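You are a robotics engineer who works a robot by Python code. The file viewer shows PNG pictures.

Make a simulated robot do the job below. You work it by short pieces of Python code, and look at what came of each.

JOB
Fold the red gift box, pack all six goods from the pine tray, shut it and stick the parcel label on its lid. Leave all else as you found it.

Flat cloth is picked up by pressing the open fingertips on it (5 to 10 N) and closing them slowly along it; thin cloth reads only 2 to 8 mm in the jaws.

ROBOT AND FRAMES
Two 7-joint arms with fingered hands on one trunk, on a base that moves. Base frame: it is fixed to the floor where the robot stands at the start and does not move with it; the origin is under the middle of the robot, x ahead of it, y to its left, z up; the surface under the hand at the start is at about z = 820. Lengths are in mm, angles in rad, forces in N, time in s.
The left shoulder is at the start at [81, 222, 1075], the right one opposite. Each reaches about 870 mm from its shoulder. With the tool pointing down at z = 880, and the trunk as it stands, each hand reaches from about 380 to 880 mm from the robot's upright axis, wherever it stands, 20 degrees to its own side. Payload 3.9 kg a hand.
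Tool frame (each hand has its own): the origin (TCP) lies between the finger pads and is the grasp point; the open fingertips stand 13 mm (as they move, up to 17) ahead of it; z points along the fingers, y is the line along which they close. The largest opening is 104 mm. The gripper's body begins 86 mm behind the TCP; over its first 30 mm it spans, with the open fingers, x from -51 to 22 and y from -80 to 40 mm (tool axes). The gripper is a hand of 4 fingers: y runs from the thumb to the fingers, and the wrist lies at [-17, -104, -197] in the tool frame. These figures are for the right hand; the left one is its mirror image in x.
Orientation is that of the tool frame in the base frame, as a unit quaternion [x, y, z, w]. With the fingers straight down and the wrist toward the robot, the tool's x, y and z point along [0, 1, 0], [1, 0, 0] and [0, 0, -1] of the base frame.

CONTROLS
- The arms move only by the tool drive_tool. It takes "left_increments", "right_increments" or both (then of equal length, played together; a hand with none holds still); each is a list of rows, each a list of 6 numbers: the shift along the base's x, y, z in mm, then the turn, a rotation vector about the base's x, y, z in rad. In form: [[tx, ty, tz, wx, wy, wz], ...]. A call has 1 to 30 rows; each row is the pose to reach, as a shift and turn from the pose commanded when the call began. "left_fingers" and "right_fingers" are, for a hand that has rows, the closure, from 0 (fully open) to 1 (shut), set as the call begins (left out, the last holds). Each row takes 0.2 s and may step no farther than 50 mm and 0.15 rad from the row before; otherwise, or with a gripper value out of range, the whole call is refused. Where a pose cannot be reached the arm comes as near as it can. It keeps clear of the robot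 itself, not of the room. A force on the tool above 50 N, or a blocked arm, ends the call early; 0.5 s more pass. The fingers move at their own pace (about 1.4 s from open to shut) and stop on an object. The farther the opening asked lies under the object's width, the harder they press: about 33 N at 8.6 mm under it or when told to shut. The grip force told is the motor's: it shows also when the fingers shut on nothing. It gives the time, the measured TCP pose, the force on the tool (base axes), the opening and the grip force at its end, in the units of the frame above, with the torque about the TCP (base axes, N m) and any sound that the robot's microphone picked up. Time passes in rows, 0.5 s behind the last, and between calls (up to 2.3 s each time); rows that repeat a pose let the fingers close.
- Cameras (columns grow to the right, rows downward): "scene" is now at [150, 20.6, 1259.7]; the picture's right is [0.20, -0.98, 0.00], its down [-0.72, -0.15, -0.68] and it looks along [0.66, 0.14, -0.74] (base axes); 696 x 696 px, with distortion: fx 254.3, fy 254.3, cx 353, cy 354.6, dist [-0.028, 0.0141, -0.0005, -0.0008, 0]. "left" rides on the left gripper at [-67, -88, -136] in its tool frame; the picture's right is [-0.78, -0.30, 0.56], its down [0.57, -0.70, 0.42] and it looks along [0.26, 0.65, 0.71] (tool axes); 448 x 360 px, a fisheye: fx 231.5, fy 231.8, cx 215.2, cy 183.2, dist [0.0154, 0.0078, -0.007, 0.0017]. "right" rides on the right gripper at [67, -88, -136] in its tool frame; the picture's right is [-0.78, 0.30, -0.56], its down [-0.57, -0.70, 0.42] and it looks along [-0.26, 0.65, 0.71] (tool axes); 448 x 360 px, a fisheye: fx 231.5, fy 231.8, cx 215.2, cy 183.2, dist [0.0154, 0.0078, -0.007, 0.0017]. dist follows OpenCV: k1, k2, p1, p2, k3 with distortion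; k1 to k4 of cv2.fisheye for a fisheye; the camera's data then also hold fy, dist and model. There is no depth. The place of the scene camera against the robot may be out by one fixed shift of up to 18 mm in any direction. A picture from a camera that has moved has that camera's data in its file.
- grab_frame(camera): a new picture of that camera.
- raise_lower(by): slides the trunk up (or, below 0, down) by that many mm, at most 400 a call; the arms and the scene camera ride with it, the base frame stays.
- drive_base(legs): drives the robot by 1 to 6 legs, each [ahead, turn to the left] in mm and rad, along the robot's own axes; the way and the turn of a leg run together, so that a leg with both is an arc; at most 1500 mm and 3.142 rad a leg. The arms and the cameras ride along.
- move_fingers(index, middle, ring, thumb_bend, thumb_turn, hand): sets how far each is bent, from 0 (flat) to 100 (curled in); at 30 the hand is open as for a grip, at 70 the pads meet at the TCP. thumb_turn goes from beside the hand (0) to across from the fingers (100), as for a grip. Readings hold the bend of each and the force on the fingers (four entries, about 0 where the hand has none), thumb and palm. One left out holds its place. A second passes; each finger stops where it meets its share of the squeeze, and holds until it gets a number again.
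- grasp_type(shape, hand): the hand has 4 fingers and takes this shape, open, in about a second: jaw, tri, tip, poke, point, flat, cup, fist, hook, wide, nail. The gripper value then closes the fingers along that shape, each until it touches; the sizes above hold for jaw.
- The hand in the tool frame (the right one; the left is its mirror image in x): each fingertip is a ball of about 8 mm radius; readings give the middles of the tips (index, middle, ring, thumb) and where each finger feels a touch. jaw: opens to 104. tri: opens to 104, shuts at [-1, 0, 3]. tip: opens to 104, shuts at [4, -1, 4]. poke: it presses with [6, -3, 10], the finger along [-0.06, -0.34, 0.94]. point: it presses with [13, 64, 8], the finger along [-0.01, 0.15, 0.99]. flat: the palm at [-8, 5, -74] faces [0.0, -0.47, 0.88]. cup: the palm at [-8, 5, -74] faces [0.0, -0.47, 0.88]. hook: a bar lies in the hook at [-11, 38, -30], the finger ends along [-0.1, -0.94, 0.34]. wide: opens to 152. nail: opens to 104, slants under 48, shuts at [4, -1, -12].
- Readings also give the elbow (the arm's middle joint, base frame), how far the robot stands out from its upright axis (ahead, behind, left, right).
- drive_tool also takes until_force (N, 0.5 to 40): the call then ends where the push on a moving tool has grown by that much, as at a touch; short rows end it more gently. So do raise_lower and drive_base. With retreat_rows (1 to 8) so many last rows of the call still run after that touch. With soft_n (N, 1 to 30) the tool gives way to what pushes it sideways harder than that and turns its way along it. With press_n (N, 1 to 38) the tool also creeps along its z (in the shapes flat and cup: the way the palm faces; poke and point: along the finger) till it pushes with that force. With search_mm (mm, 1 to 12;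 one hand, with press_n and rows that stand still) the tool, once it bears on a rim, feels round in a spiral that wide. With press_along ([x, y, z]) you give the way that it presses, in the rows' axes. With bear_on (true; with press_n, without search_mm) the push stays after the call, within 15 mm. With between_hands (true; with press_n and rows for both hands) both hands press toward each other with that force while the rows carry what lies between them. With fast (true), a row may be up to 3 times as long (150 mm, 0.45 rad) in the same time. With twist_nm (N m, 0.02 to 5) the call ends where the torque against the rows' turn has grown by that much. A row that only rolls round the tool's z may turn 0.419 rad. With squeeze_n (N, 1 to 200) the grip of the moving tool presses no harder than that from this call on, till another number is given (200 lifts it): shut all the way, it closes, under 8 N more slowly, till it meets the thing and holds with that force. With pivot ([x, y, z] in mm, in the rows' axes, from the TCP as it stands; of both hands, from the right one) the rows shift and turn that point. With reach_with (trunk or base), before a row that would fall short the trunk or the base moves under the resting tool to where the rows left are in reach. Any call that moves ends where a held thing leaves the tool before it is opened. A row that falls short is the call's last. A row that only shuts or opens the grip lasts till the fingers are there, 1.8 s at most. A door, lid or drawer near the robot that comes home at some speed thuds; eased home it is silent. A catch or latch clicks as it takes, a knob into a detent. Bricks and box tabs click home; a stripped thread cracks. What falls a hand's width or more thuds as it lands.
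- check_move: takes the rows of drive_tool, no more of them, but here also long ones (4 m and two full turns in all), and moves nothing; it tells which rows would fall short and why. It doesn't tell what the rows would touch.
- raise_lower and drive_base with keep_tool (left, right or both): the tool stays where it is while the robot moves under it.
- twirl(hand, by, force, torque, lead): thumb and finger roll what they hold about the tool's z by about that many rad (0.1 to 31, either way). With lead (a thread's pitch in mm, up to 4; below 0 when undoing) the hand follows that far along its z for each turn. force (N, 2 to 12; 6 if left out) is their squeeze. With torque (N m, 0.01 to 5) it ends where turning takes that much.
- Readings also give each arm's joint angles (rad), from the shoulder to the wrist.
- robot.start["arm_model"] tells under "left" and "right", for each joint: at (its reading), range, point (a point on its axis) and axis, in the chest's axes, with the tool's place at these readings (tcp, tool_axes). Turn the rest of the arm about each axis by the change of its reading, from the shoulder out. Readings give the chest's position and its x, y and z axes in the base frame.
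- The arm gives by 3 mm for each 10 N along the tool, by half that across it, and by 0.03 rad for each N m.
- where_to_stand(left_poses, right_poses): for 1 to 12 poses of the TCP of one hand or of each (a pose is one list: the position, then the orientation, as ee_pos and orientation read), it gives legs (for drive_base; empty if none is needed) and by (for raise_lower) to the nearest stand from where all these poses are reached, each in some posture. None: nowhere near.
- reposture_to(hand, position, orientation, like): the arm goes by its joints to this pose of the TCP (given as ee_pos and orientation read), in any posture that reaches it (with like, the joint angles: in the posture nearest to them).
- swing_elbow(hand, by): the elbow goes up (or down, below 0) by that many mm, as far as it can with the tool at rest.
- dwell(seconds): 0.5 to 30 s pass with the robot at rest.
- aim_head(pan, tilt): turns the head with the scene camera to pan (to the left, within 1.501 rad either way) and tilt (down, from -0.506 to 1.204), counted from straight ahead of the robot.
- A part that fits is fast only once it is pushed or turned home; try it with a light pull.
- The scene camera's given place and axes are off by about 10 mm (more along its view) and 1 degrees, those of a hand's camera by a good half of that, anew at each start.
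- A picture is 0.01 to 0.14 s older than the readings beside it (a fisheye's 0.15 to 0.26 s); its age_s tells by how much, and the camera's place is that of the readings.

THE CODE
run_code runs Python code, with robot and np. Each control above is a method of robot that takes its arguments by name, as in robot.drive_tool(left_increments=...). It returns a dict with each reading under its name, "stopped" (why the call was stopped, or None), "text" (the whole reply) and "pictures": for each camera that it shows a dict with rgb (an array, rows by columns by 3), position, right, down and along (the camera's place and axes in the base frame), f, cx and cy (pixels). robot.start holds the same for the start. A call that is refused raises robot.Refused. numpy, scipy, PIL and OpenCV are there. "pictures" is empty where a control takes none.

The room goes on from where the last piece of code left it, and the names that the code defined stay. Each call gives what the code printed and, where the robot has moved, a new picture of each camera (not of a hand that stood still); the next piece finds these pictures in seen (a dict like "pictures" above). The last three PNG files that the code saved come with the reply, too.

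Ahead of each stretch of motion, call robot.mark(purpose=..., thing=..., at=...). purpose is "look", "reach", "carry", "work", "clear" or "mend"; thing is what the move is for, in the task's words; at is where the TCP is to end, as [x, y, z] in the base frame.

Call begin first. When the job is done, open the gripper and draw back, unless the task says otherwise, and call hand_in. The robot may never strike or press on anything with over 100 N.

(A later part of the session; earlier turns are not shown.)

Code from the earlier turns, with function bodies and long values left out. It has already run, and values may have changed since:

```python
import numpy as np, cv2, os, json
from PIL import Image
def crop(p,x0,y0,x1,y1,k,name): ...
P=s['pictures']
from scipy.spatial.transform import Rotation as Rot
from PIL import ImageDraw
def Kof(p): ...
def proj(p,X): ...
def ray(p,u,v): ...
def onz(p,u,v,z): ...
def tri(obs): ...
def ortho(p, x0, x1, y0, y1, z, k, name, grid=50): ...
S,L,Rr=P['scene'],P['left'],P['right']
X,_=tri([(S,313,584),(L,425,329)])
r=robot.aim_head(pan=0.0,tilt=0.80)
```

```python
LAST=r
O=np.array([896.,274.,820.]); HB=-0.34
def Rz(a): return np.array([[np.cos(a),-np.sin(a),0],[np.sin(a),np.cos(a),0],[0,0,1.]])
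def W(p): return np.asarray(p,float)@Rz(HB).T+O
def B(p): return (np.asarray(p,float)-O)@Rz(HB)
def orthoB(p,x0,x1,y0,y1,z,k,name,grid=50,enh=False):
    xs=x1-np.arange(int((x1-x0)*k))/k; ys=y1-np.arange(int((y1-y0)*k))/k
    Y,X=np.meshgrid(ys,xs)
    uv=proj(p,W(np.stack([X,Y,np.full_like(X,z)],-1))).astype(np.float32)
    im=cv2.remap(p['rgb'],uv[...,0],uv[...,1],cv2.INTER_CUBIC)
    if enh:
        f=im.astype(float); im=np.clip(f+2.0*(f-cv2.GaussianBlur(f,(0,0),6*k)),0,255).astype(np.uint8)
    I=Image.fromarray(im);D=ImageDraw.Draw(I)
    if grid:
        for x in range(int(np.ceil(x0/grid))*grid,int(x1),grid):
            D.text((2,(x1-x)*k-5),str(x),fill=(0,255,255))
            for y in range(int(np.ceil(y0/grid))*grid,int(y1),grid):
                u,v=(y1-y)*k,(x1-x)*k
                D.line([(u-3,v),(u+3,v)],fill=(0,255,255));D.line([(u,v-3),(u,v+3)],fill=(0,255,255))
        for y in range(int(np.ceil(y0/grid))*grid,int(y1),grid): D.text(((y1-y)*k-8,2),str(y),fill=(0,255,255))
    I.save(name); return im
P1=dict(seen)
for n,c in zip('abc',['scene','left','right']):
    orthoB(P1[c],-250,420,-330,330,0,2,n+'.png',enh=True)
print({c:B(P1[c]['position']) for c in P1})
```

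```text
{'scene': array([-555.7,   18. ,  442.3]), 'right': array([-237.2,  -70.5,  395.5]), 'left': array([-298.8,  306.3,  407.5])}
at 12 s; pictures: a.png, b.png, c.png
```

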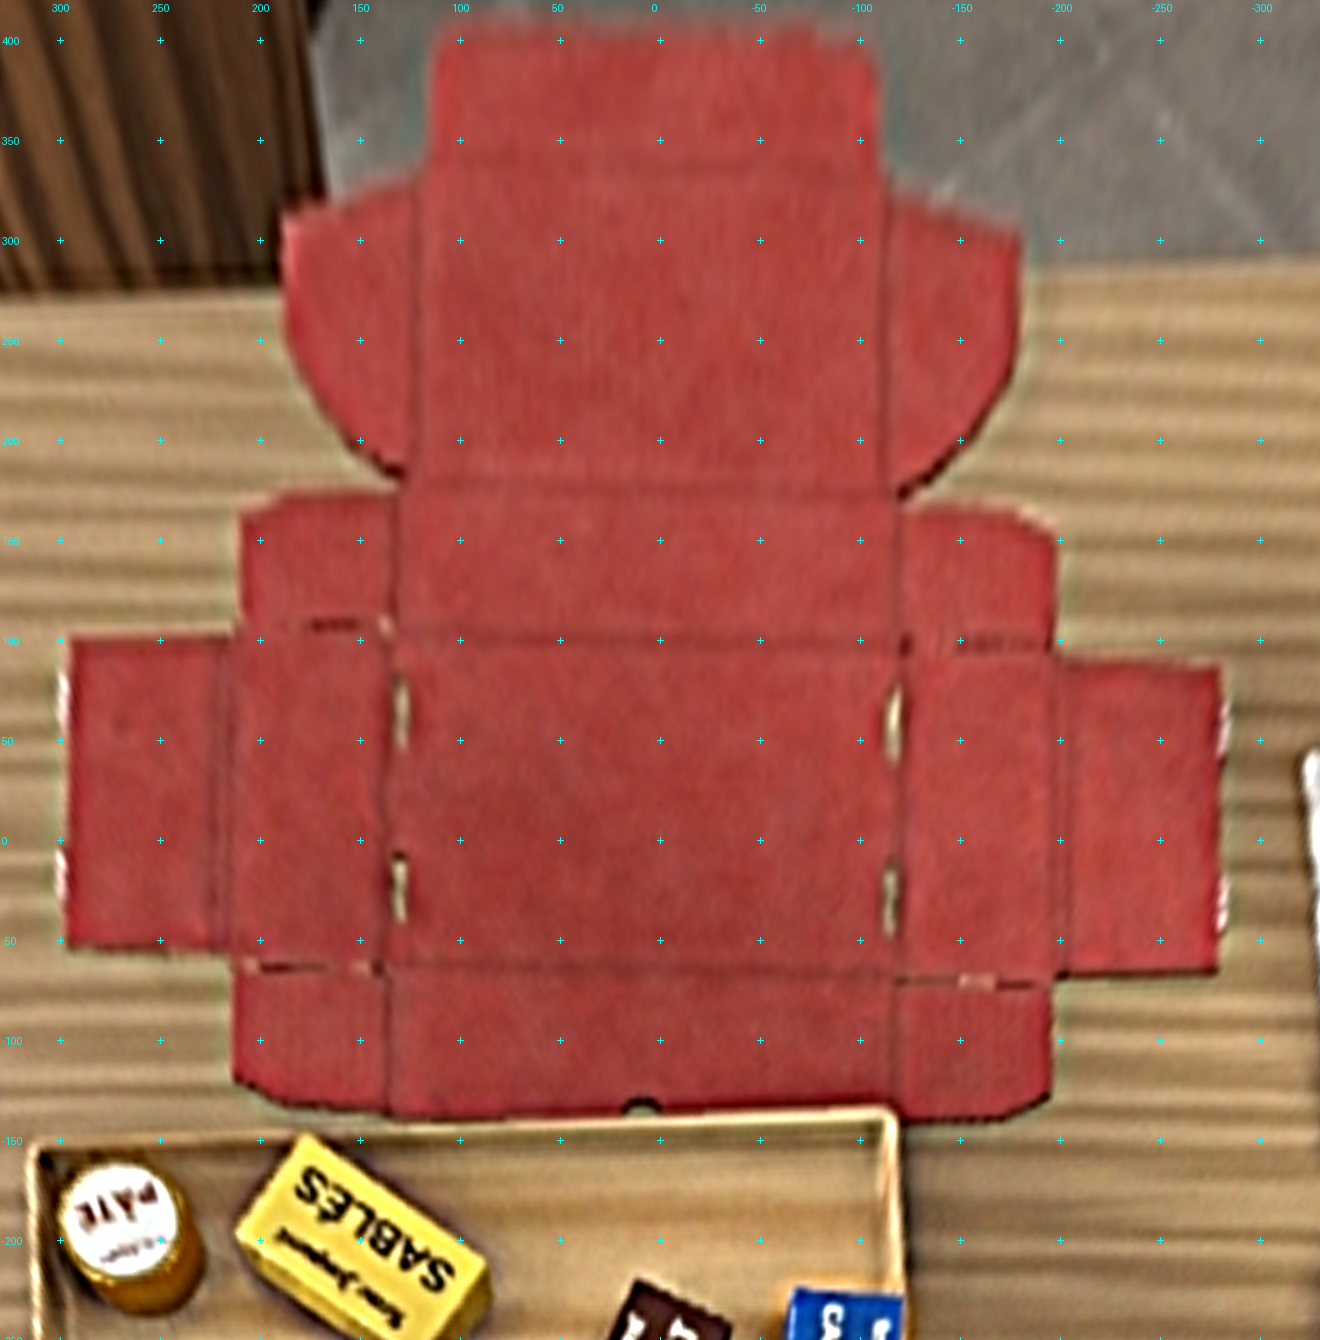

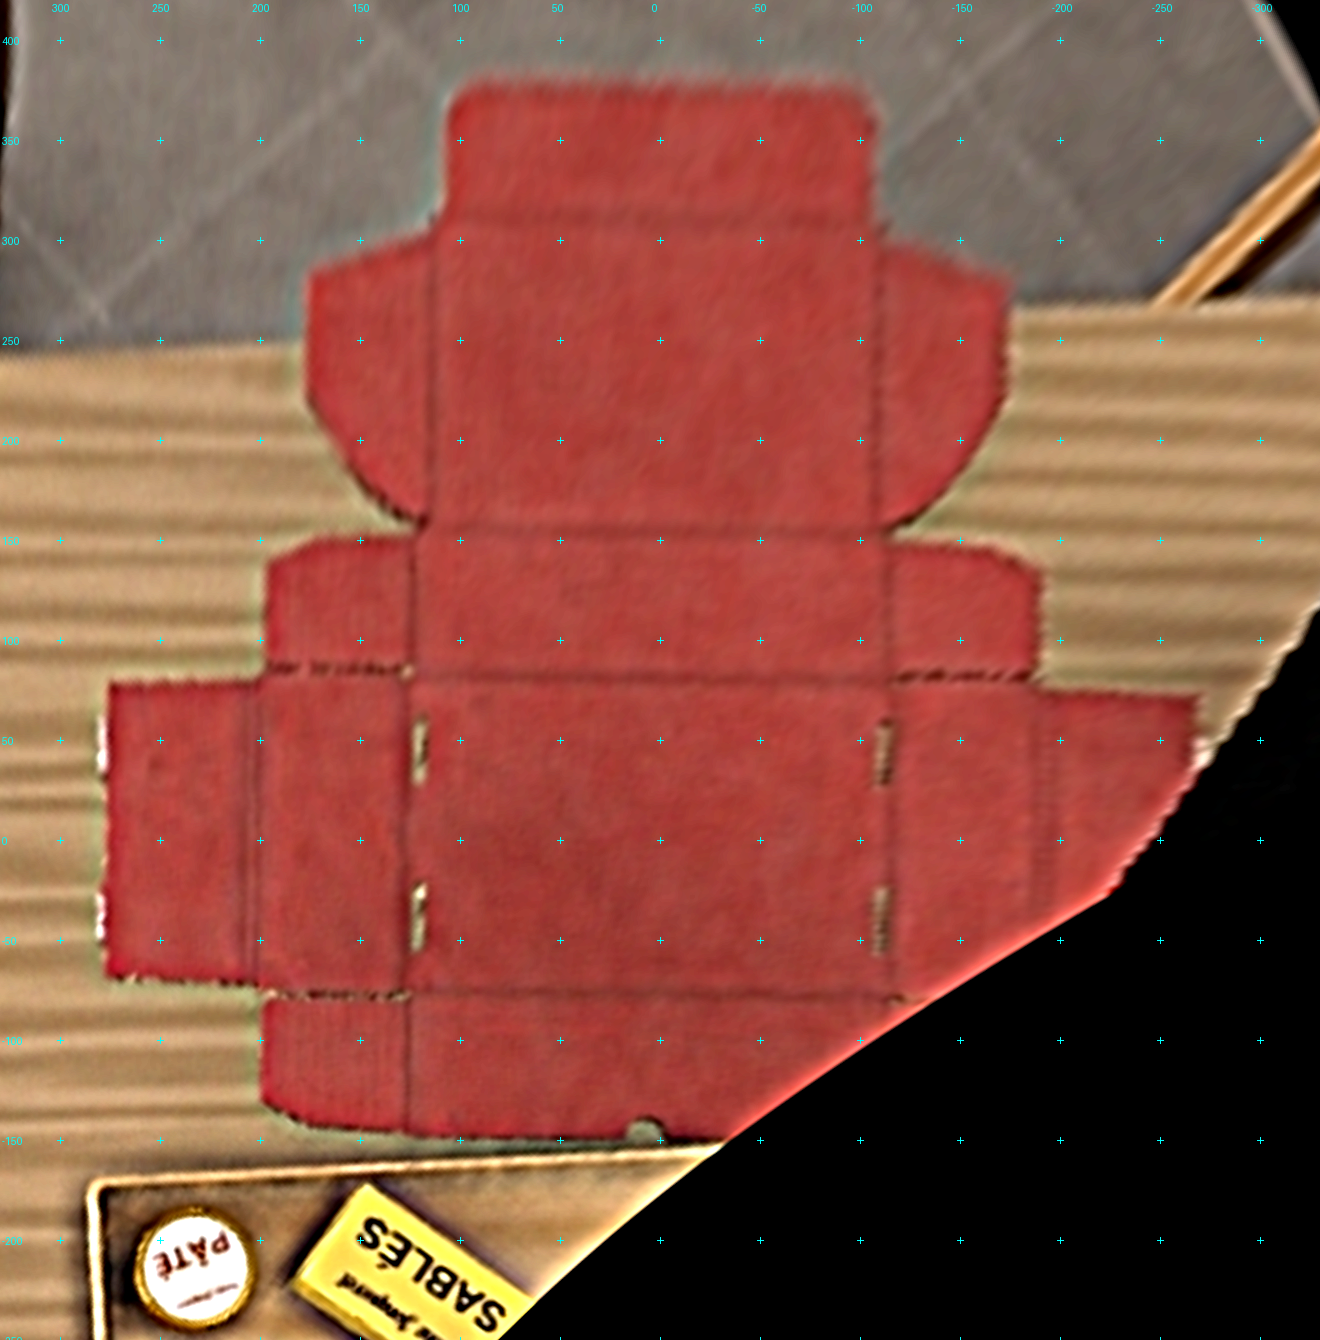

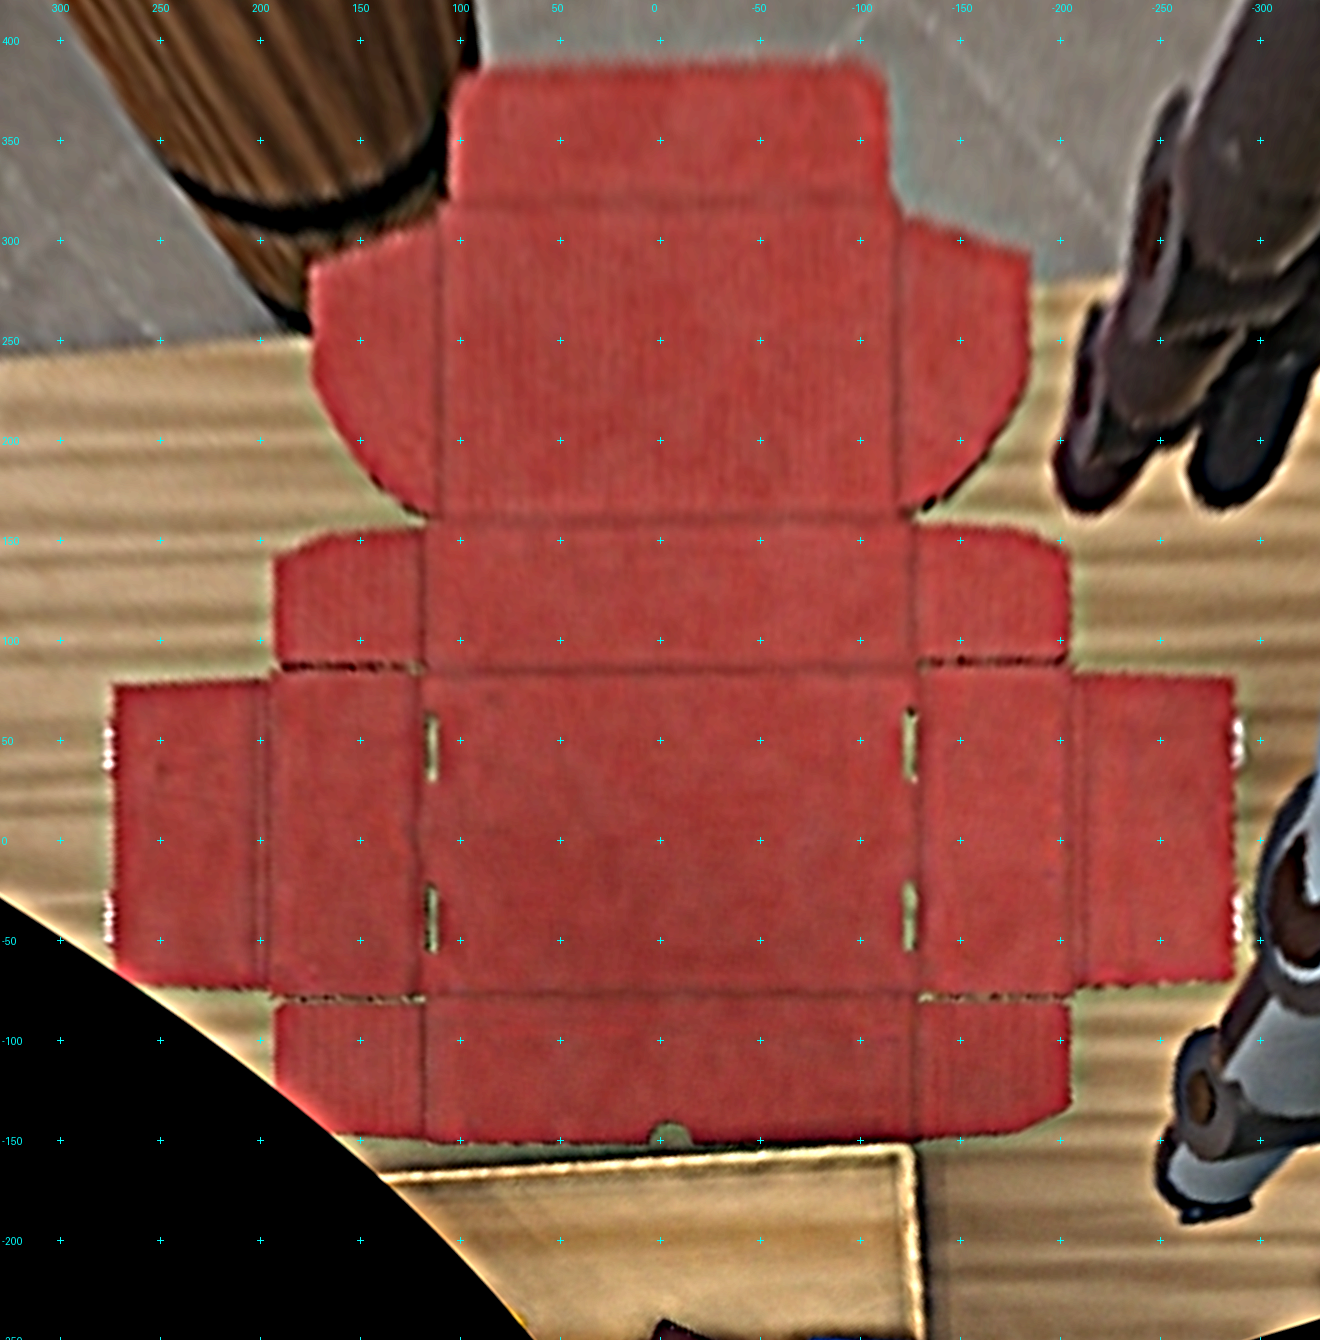

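```python
def orthoimg(p,xs,ys,z):
    Y,X=np.meshgrid(ys,xs)
    uv=proj(p,W(np.stack([X,Y,np.full_like(X,z)],-1))).astype(np.float32)
    return cv2.remap(p['rgb'],uv[...,0],uv[...,1],cv2.INTER_CUBIC)
feats=[(47,114),(-38,114),(47,-125),(-38,-125),(78,273),(-70,273),(82,-287),(-70,-287),(88,195),(90,-205),(-77,195),(-77,-205),(160,118),(163,-128),(286,175),(293,-185),(380,98),(384,-108),(-143,-6),(-135,-204),(146,-205),(143,192),(308,112),(313,-122)]
ref=P1['right']
views=[('scene',P['scene']),('left',P['left']),('right',P['right']),('scene',P1['scene']),('left',P1['left']),('right',P1['right'])]
def red(im):
    f=im.astype(np.float32); return (f[...,1]+1)/(f[...,0]+f[...,1]+f[...,2]+3)
obs=[]
for vi,(c,p) in enumerate(views):
    for fi,(fx,fy) in enumerate(feats):
        t=red(orthoimg(ref,fx+np.arange(-20,21.),fy+np.arange(-20,21.),0))
        s=red(orthoimg(p,fx+np.arange(-62,63.),fy+np.arange(-45,46.),0))
        m=cv2.matchTemplate(cv2.GaussianBlur(s,(0,0),1.5),cv2.GaussianBlur(t,(0,0),1.5),cv2.TM_CCOEFF_NORMED)
        i,j=np.unravel_index(np.nanargmax(m),m.shape)
        if m[i,j]>0.8 and 0<i<m.shape[0]-1 and 0<j<m.shape[1]-1:
            di=0.5*(m[i-1,j]-m[i+1,j])/(m[i-1,j]-2*m[i,j]+m[i+1,j]); dj=0.5*(m[i,j-1]-m[i,j+1])/(m[i,j-1]-2*m[i,j]+m[i,j+1])
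            q=(fx+i+di-42,fy+j+dj-25,0)
            obs.append((vi,fi,proj(p,W(q))))
print(len(obs),np.bincount([o[0] for o in obs]))
from scipy.optimize import least_squares
CAL={c:np.zeros(6) for c in ['scene','left','right']}
def fix(p,c,cal=None):
    k=CAL[c] if cal is None else cal
    R=np.array([p['right'],p['down'],p['along']]).T
    q=dict(p); q['position']=p['position']+R@k[:3]
    R2=R@Rot.from_rotvec(k[3:]).as_matrix(); q['right'],q['down'],q['along']=R2.T
    return q
cams=['scene','left','right']
def res(x):
    cal=dict(zip(cams,x[:18].reshape(3,6))); z=x[18]; pts=x[19:].reshape(-1,2)
    q=[fix(p,c,cal[c]) for c,p in views]
    e=[(proj(q[vi],W([*pts[fi],z]))-uv)/0.4 for vi,fi,uv in obs]
    pr=[cal['scene']/([8]*3+[0.012]*3),cal['left']/([4]*3+[0.007]*3),cal['right']/([4]*3+[0.007]*3),[(z-2)/6]]
    return np.concatenate(e+pr)
x0=np.r_[np.zeros(19),np.array(feats,float).ravel()]
sol=least_squares(res,x0,loss='soft_l1',x_scale='jac')
x=sol.x; e=res(x)[:2*len(obs)].reshape(-1,2)*0.4
print('med px',np.median(np.hypot(*e.T)),'z',x[18])
for i,c in enumerate(cams): print(c,x[6*i:6*i+3],np.degrees(x[6*i+3:6*i+6]))
for f,q in zip(feats,x[19:].reshape(-1,2)): print(f,q)
crop(P1['right'],165,130,315,340,6,'a.png')
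crop(P1['scene'],410,170,510,280,9,'b.png')
crop(P1['scene'],0,170,150,290,8,'c.png')
```

```text
115 [ 6 22 18 24 21 24]
med px 0.2528460948690025 z 2.0152109045368225
scene [ 8.5  8.6 15.3] [ 0.1  0.1 -0.4]
left [-5.8 -4.2 -8.4] [-0.4  0.6  0.2]
right [-2.7  0.7  3.2] [-0.3 -0.4  0.9]
(47, 114) [ 44.9 115.1]
(-38, 114) [-38.7 116. ]
(47, -125) [  39.9 -120.6]
(-38, -125) [ -43.2 -119.7]
(78, 273) [ 77.9 273.1]
(-70, 273) [-68.2 275.1]
(82, -287) [  71.2 -278.8]
(-70, -287) [ -77.8 -277.8]
(88, 195) [ 86.7 195.1]
(90, -205) [  79.8 -198.9]
(-77, 195) [-76.3 197.3]
(-77, -205) [ -82.8 -197.5]
(160, 118) [155.9 118. ]
(163, -128) [ 153.5 -126.7]
(286, 175) [280.3 172.9]
(293, -185) [ 278.5 -181.3]
(380, 98) [369.3  92.1]
(384, -108) [ 368.3 -107.5]
(-143, -6) [-144.2   -1.8]
(-135, -204) [-139.2 -196.2]
(146, -205) [ 134.5 -199. ]
(143, 192) [140.2 191.4]
(308, 112) [299.3 107.2]
(313, -122) [ 299.3 -120.9]
at 12 s; pictures: a.png, b.png, c.png
```

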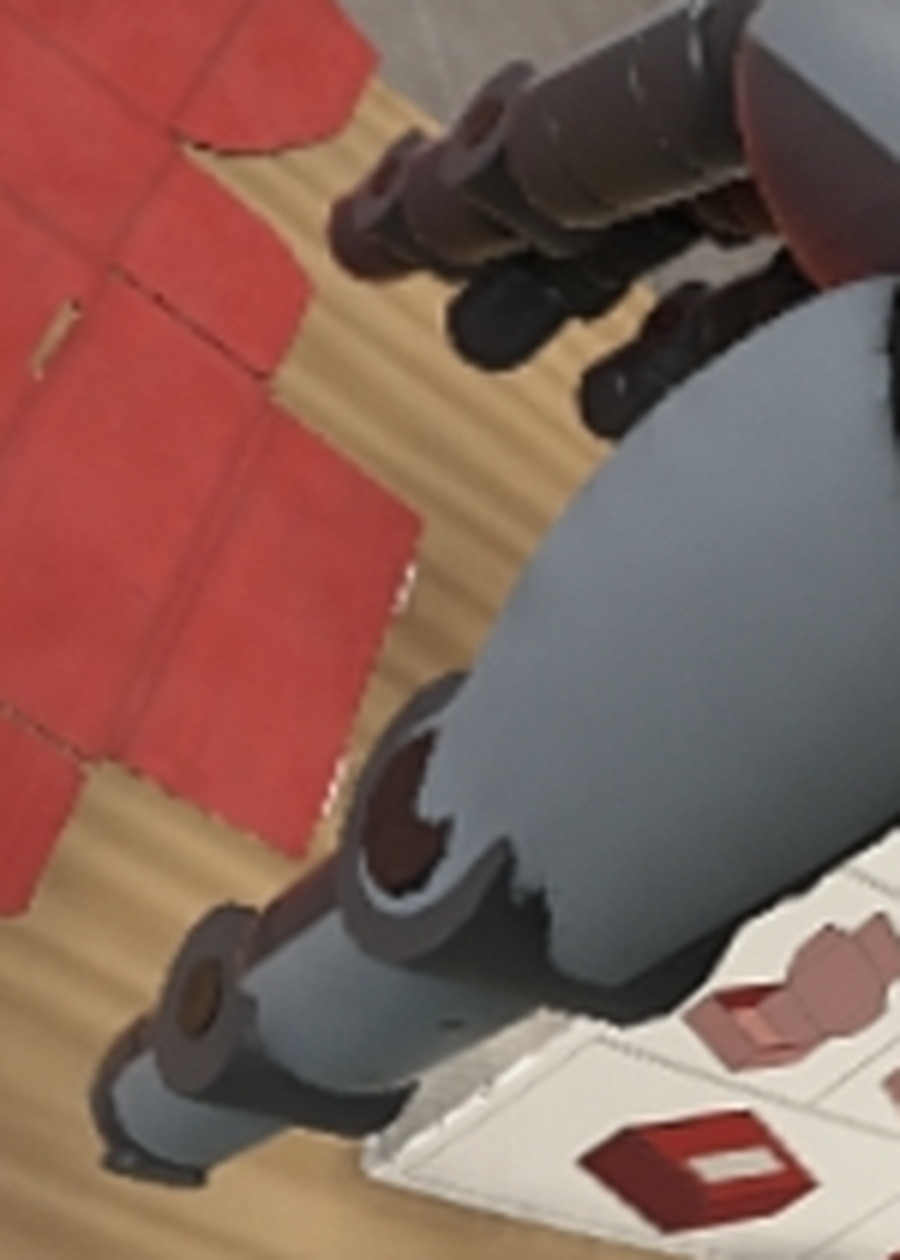

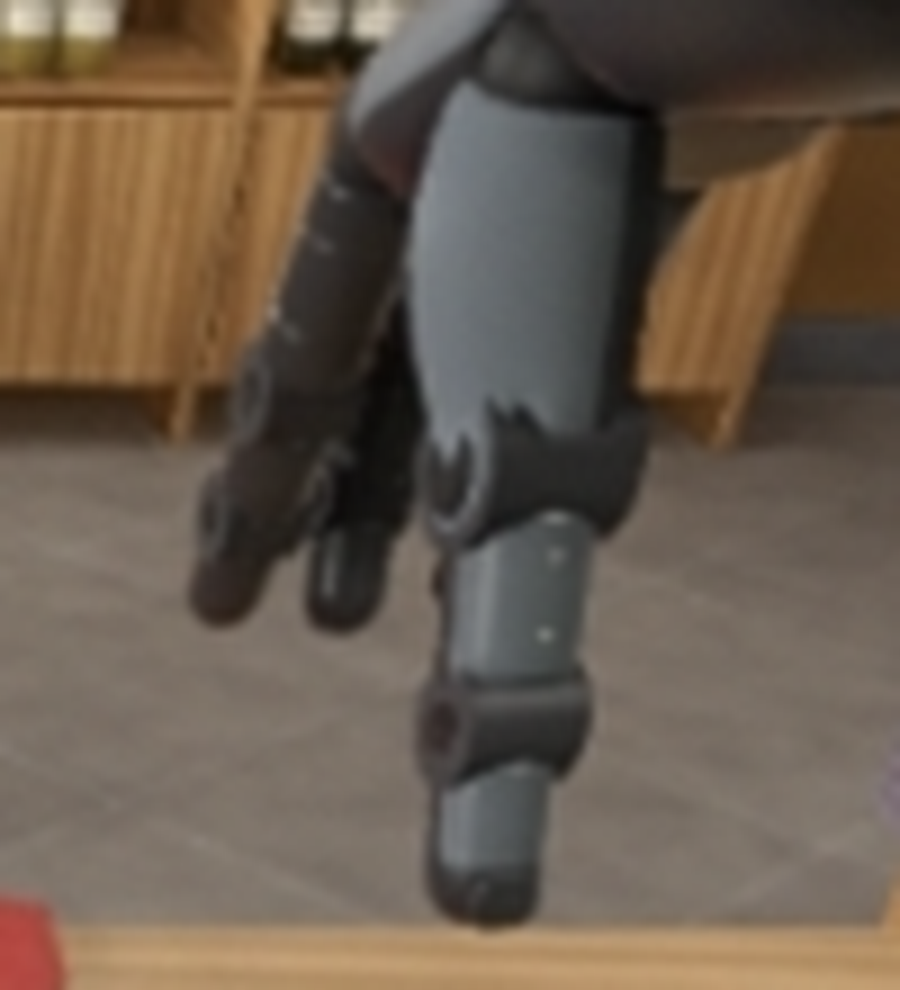

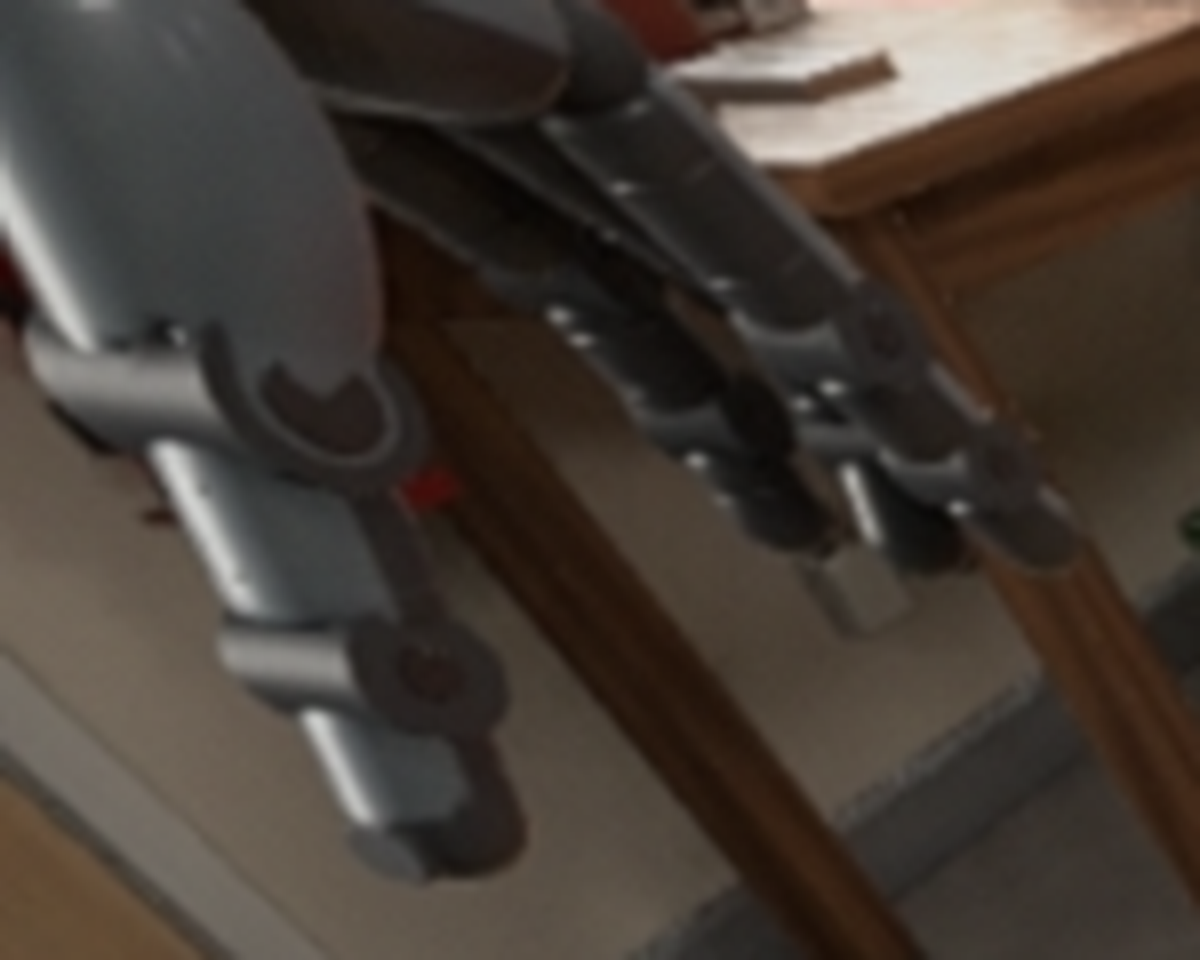

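```python
for i,c in enumerate(cams): CAL[c]=x[6*i:6*i+3+3].copy()
OBS0=[(views[vi][0],views[vi][1],fi,uv) for vi,fi,uv in obs]; PTS0=W(np.c_[x[19:].reshape(-1,2),np.full(len(feats),x[18])])
O=W([0.7,-2.3,0]); HB=-0.357
def F(d): return {c:fix(p,c) for c,p in d.items()}
Q0,Q1=F(P),F(P1)
orthoB(Q1['scene'],-480,420,-620,400,0,1.3,'a.png')
orthoB(Q1['right'],-200,400,-320,320,2,2,'b.png',enh=True)
print('board TL',B(tri([(Q0['scene'],431.3,194.5),(Q0['right'],190,33.5),(Q1['scene'],535,216.5)])[0]))
print('board BL',B(tri([(Q0['left'],397.5,120),(Q0['right'],72,180),(Q1['scene'],512,365)])[0]))
for nm,ob in dict(trayBR=[(Q1['scene'],415,359),(Q1['right'],124,267),(Q0['left'],302,151),(Q0['scene'],319.5,299)],trayBL=[(Q1['scene'],234,360),(Q1['left'],337,223)],trayFL=[(Q1['scene'],193,457),(Q1['left'],403,330),(Q0['scene'],156,298)],trayFR=[(Q1['scene'],438,455),(Q0['left'],333,252),(Q0['scene'],266,348)],tabFL=[(Q1['scene'],154,481),(Q0['scene'],136,303)],tabBL=[(Q1['scene'],258,273),(Q1['left'],229,120),(Q1['right'],78,38)]).items():
    X,e=tri(ob); print(nm,B(X),e)
print('shelf',B(tri([(Q1['scene'],278,542),(Q0['scene'],243,431)])[0]))
print('robot',B([231.3,522.6,820]), 'basefront',B(onz(Q1['scene'],350,572,245)))
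```

```text
board TL [  -9.4 -322.1  266.5]
board BL [-157.8 -338.7    4.5]
trayBR [-158.8 -116.2   16.6] [array([-1.2, -0.5]), array([-0.4,  1.9]), array([-0.1, -0.9]), array([0.5, 0.3])]
trayBL [-187.   279.    18.4] [array([-0.2,  0.2]), array([ 0. , -0.4])]
trayFL [-399.   265.4   18.4] [array([ 0.2, -0.4]), array([-0. , -0.2]), array([-0.3,  0.2])]
trayFR [-375.5 -130.3   19.2] [array([ 0.4, -0.4]), array([-0.2, -0.9]), array([-0.8,  0.7])]
tabFL [-434.   317.9    3.1] [array([ 0.1, -0.2]), array([-0.1,  0.1])]
tabBL [248.7 366.7 -10.6] [array([0.8, 0.5]), array([-1.2, -1. ]), array([-1.1,  0.6])]
shelf [-398.7  302.7 -822.3]
robot [-710.4    2.9    0. ] basefront [-494.    8. -575.]
at 12 s; pictures: a.png, b.png
```

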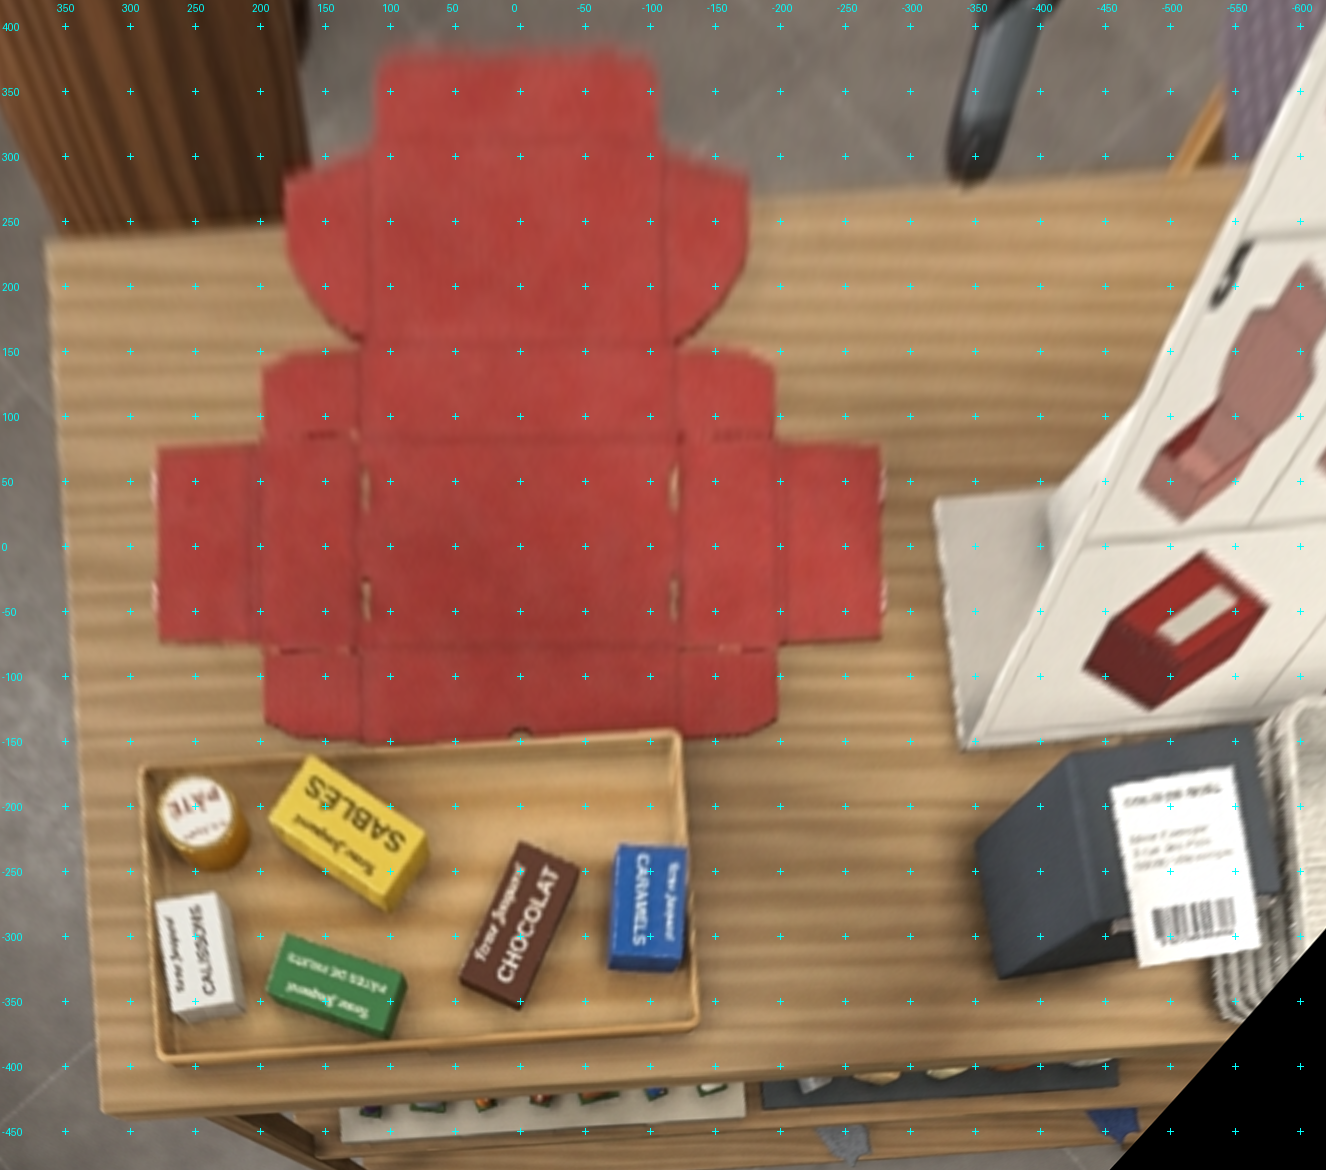

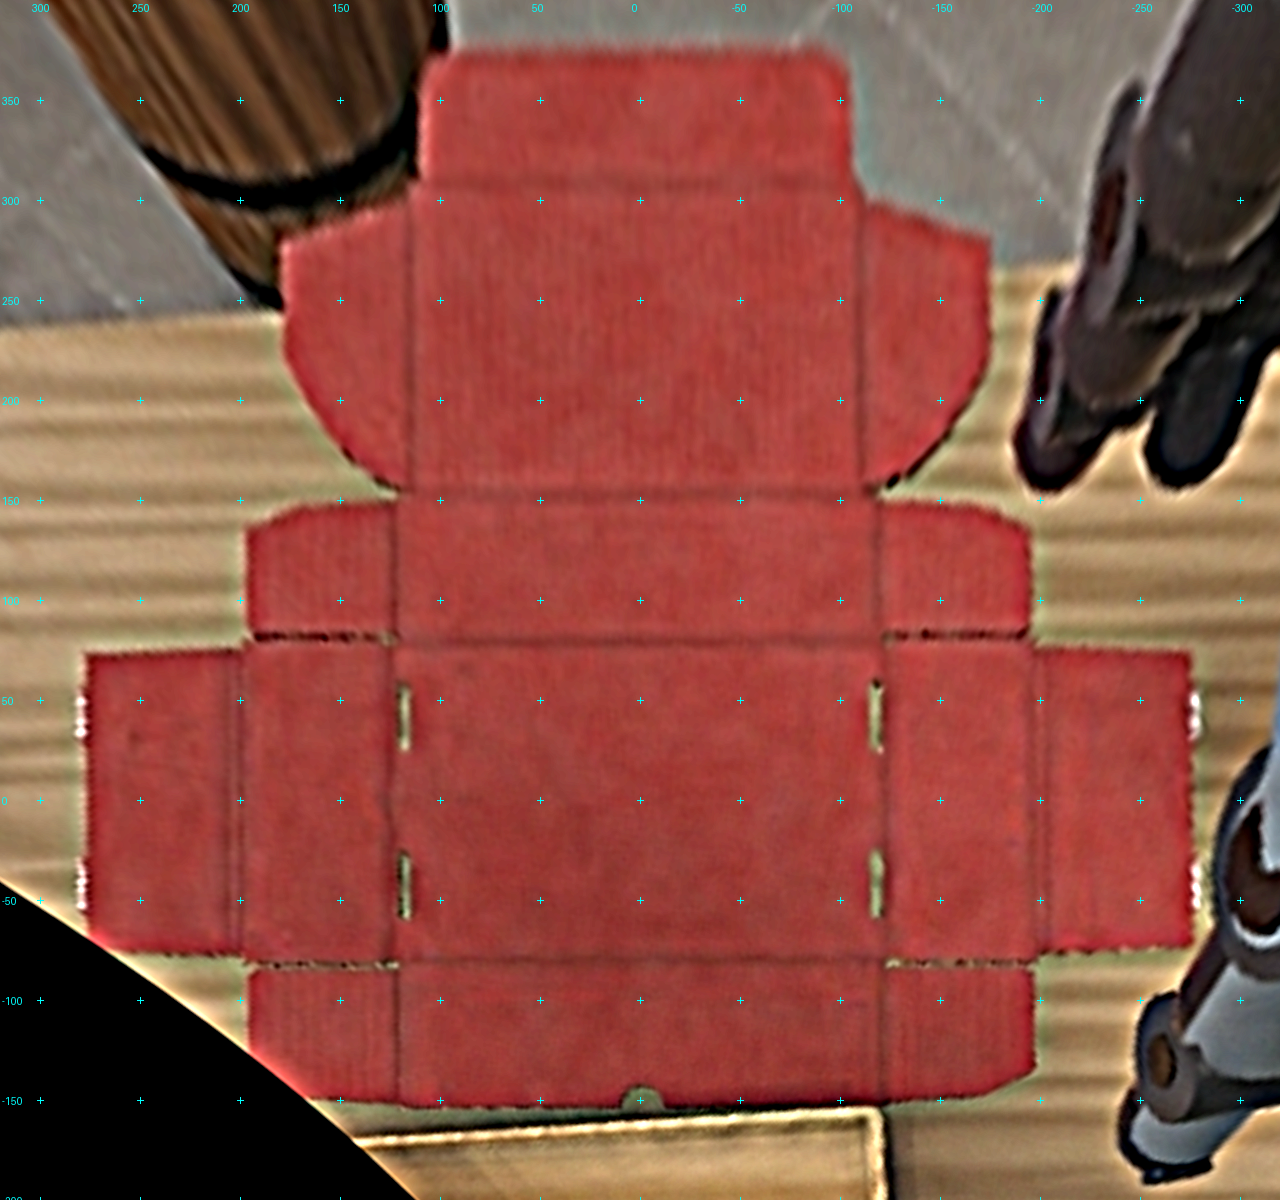

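```python
from scipy.spatial.transform import Slerp
R0=np.array([[0,1,0],[1,0,0],[0,0,-1.]]).T
def ori(yaw=0,pitch=0,roll=0):
    # box-frame orientation; degrees. pitch>0: fingers point forward (wrist low). roll about the hand's forward axis
    return Rz(np.radians(yaw))@Rot.from_euler('x',roll,degrees=True).as_matrix()@R0@Rot.from_euler('x',-pitch,degrees=True).as_matrix()
def pose(p,R,pt=(0,0,0)):
    # box-frame pose that puts tool point pt at p
    return (np.asarray(p,float)-R@np.asarray(pt,float),R)
def toW(ps): return (W(ps[0]),Rz(HB)@ps[1])
def toB(ps): return (B(ps[0]),Rz(-HB)@ps[1])
def measW(h,r=None):
    r=r or LAST; return (np.array(r[h+'_ee_pos'],float),Rot.from_quat(r[h+'_orientation']).as_matrix())
def meas(h,r=None): return toB(measW(h,r))
def tips(h,r=None):
    r=r or LAST; p,R=meas(h,r); return p+np.array(r[h+'_fingertips'])@R.T
CMD={h:measW(h) for h in ['left','right']}
def cur(h): return toB(CMD[h])
AM=robot.start['arm_model']
def fk(h,q):
    m=AM[h]; R=np.eye(3); t=np.zeros(3); pts=[]
    for i in range(7):
        a=np.array(m['axis'][i]);a=a/np.linalg.norm(a);p=np.array(m['point'][i])
        pts.append(R@p+t)
        Ri=Rot.from_rotvec(a*(q[i]-m['at'][i])).as_matrix()
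        t=t+R@(p-Ri@p); R=R@Ri
    return R@np.array(m['tcp'])+t,R@np.array(m['tool_axes']).T,np.array(pts)
def chest(r=None,adv=0,dz=0):
    r=r or LAST; Rc=np.array(r['chest axes']).T; return np.array(r['chest position'])+Rc[:,0]*adv+[0,0,dz],Rc
def ik(h,psB,q0,ch,w=3.):
    p,R=toW(psB); pc,Rc=ch; p=Rc.T@(p-pc); R=Rc.T@R
    rg=np.array(AM[h]['range']); q0=np.clip(q0,rg[:,0]+.021,rg[:,1]-.021)
    def f(q):
        a,b,_=fk(h,q); return np.r_[a-p,200*Rot.from_matrix(b@R.T).as_rotvec(),w*(q-q0)]
    s=least_squares(f,q0,bounds=(rg[:,0]+.02,rg[:,1]-.02),max_nfev=40)
    pts=B(fk(h,s.x)[2]@Rc.T+pc)
    return s.x,np.linalg.norm(s.fun[:6]),pts
def dense(ps0,wps,n=200):
    L=[ps0]+list(wps); out=[ps0]
    for a,b in zip(L[:-1],L[1:]):
        rv=Rot.from_matrix(b[1]@a[1].T).as_rotvec()
        k=max(1,int(np.ceil(max(np.linalg.norm(b[0]-a[0])/1.0,np.linalg.norm(rv)/0.003))))
        for t in np.arange(1,k+1)/k: out.append((a[0]+(b[0]-a[0])*t,Rot.from_rotvec(rv*t).as_matrix()@a[1]))
    return out
def cost(d,step,astep):
    c=[0]
    for a,b in zip(d[:-1],d[1:]): c.append(c[-1]+max(np.linalg.norm(b[0]-a[0])/step,Rot.from_matrix(b[1]@a[1].T).magnitude()/astep,1e-6))
    return np.array(c)
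def sample(d,c,n,ease):
    v=np.ones(n)
    if ease and n>=4: v[0]=0.6; v[-1]=0.45; v[-2]=0.85
    s=np.cumsum(v)/v.sum()*c[-1]
    return [d[min(len(d)-1,int(np.argmin(abs(c-t))))] for t in s]
def rows_of(h,seq):
    p0,Rc=CMD[h]; out=[]
    for ps in seq:
        p,R=toW(ps); out.append([float(v) for v in np.r_[p-p0,Rot.from_matrix(R@Rc.T).as_rotvec()]])
    return out
def plan(step=42,astep=0.13,ease=True,n=None,**hs):
    D={h:dense(cur(h),w) for h,w in hs.items() if w is not None}; C={h:cost(D[h],step,astep) for h in D}
    m=max(c[-1] for c in C.values())
    if n is None:
        n=max(1,int(np.ceil(m)))
        if ease and n>=3: n=int(np.ceil(m+1.1))
    return {h:sample(D[h],C[h],n,ease) for h in D}
def rep(r,hs=('left','right')):
    if r.get('stopped'): print('STOPPED:',r['stopped'])
    keys=set(k for k in r); extra=[l for l in r['text'].split('\n') if l.split(':')[0] not in keys and l.strip()]
    if extra: print('  >>',' | '.join(extra))
    for k in r:
        if k not in robot.start and k not in('pictures',): print('  ',k,r[k])
    for h in hs:
        p,R=meas(h,r)
        print(f"t={r['t']} {h}: tcp",p,'dev',p-cur(h)[0],'F',np.array(r[h+'_ft_force'])@Rz(HB),'w',r[h+'_gripper_width'],'ff',r[h+'_finger forces'],'elb',B(r[h+'_elbow']))
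def play(seqs,lf=None,rf=None,hold=0,quiet=False,**kw):
    global LAST
    seqs={h:list(s)+[s[-1]]*hold for h,s in seqs.items()}
    N=len(next(iter(seqs.values())))
    for i in range(0,N,30):
        a={h+'_increments':rows_of(h,s[i:i+30]) for h,s in seqs.items()}
        if i==0:
            if lf is not None: a['left_fingers']=lf
            if rf is not None: a['right_fingers']=rf
        r=robot.drive_tool(**a,**kw); LAST=r
        soft=r['stopped'] or any(k in kw for k in('press_n','soft_n'))
        for h,s in seqs.items(): CMD[h]=measW(h,r) if soft else toW(s[i:i+30][-1])
        if r['stopped']: break
    if not quiet: rep(r,list(seqs))
    return r
def go(left=None,right=None,step=42,astep=0.13,ease=True,n=None,**kw):
    return play(plan(step,astep,ease,n,left=left,right=right),**kw)
def call(name,**kw):
    global LAST
    r=getattr(robot,name)(**kw); LAST=r
    if name in('drive_base','raise_lower','reposture_to'):
        for h in CMD: CMD[h]=measW(h,r)
    return r
def chk(seqs):
    N=len(next(iter(seqs.values()))); idx=np.unique(np.linspace(0,N-1,min(N,30)).round().astype(int))
    r=robot.check_move(**{h+'_increments':rows_of(h,[s[i] for i in idx]) for h,s in seqs.items()}); print(r['text'])
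def sim(h,wps,adv=0,dz=0,q=None,p0=None):
    q=np.array(LAST[h+'_joint angles']) if q is None else q; ch=chest(adv=adv,dz=dz)
    if p0 is None: p0=cur(h); p0=(p0[0]+Rz(-HB)@ch[1][:,0]*adv+[0,0,dz],p0[1])
    for w in wps:
        d=dense(p0,[w]); c=cost(d,60,0.25); worst=0
        for ps in sample(d,c,max(1,int(np.ceil(c[-1]))),False):
            q,e,pts=ik(h,ps,q,ch); worst=max(worst,e)
        print(h,w[0],'err %.1f/%.1f'%(e,worst),'q',[round(float(v),2) for v in q],'elb',pts[3],'wr',pts[5]); p0=w
    return q
sim('left',[pose([-13,50,120],ori(-80)),pose([-13,50,14],ori(-80)),pose([12,130,14],ori(-80)),pose([-60,130,14],ori(-80))],adv=75)
sim('right',[pose([-120,-20,90],ori(0,10)),pose([-110,0,10],ori(0,20)),pose([-60,-40,40],ori(0,0)),pose([-60,-100,40],ori(80,0)),pose([60,-100,10],ori(80,0)),pose([-60,-170,10],ori(80,20))],adv=75);
```

```text
left [-13.  50. 120.] err 0.0/0.0 q [1.11, 0.53, -0.54, 1.46, 1.43, -1.53, -0.52] elb [-294.4  320.3  178.5] wr [-14.5 155.7 316.6]
left [-13.  50.  14.] err 0.0/0.0 q [0.95, 0.5, -0.62, 1.45, 1.35, -1.39, -0.62] elb [-315.1  323.1  132.4] wr [-14.5 155.7 210.6]
left [ 12. 130.  14.] err 0.0/0.0 q [0.96, 0.58, -0.55, 1.32, 1.43, -1.44, -0.79] elb [-318.4  345.4  144.8] wr [ 10.5 235.7 210.6]
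left [-60. 130.  14.] err 0.0/0.0 q [0.75, 0.7, -0.5, 1.72, 1.42, -1.45, -0.62] elb [-364.2  389.7  114.8] wr [-61.5 235.7 210.6]
right [-120.  -20.   90.] err 0.0/0.0 q [1.13, 0.96, -0.86, 2.14, -2.4, 1.61, -1.86] elb [-301.7 -375.7  227.5] wr [-256.9  -36.8  265.4]
right [-110.    0.   10.] err 0.0/0.0 q [1.03, 0.86, -1.07, 2.16, -2.81, 1.55, -1.7] elb [-301.6 -360.6  185.4] wr [-275.3  -16.8  158.9]
right [-60. -40.  40.] err 0.0/0.0 q [1.08, 0.92, -0.89, 1.83, -2.3, 1.45, -2.07] elb [-301.5 -370.7  210. ] wr [-164.4  -56.8  236.5]
right [ -60. -100.   40.] err 7.0/73.1 q [2.23, 0.82, -2.55, 1.56, -2.84, -0.7, -1.58] elb [-316.  -274.1  455.2] wr [ -60.2 -209.   231.5]
right [  60. -100.   10.] err 0.1/0.1 q [1.88, 0.53, -2.5, 0.82, -2.84, -1.01, -1.51] elb [-255.5 -218.   351.7] wr [  58.4 -205.8  206.5]
right [ -60. -170.   10.] err 0.0/0.0 q [1.97, 1.1, -2.49, 1.45, -2.67, -0.92, -1.99] elb [-321.9 -361.2  395.8] wr [ -72.1 -335.8  158.9]
at 12 s; pictures: none, as the robot has not moved
```

```python
crop(Q1['scene'],510,350,696,460,6,'a.png'); crop(Q0['scene'],350,315,460,415,8,'b.png'); crop(Q0['right'],0,175,120,330,6,'c.png')
qn=np.array([1.1,0.9,-0.6,1.9,1.0,-1.6,0.8])
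q,e,pts=ik('right',pose([-130,-20,110],ori(0,10)),qn,chest(adv=75)); print(q,e,pts[3])
sim('right',[pose([-110,0,10],ori(0,20)),pose([-60,-40,40],ori(0,0)),pose([-60,-100,40],ori(80,0)),pose([60,-100,10],ori(80,0)),pose([-60,-170,10],ori(80,20))],adv=75,q=q,p0=pose([-130,-20,110],ori(0,10)));
```

```text
[ 0.9  0.8 -0.9  2.4  0.4 -1.8  1.4] 0.07479879588958528 [-313.4 -355.1  148. ]
right [-110.    0.   10.] err 0.0/0.0 q [0.79, 0.77, -1.23, 2.21, -0.02, -1.58, 1.54] elb [-335.  -356.   112.9] wr [-275.3  -16.8  159. ]
right [-60. -40.  40.] err 0.0/0.0 q [0.89, 0.81, -0.93, 2.07, 0.59, -1.58, 1.27] elb [-316.6 -359.8  147.9] wr [-164.4  -56.8  236.5]
right [ -60. -100.   40.] err 0.0/0.0 q [0.82, 1.0, -0.63, 1.83, 1.63, -1.27, -0.53] elb [-344.  -408.1  175.1] wr [ -61.6 -205.8  236.5]
right [  60. -100.   10.] err 0.1/0.1 q [1.09, 0.68, -0.73, 1.12, 1.62, -1.32, -0.87] elb [-277.  -313.4  186.2] wr [  58.4 -205.8  206.5]
right [ -60. -170.   10.] err 0.0/0.0 q [0.48, 1.04, -0.33, 1.73, 1.94, -1.17, -0.97] elb [-408.2 -439.5  136.6] wr [ -72.1 -335.8  158.9]
at 12 s; pictures: a.png, b.png, c.png
```

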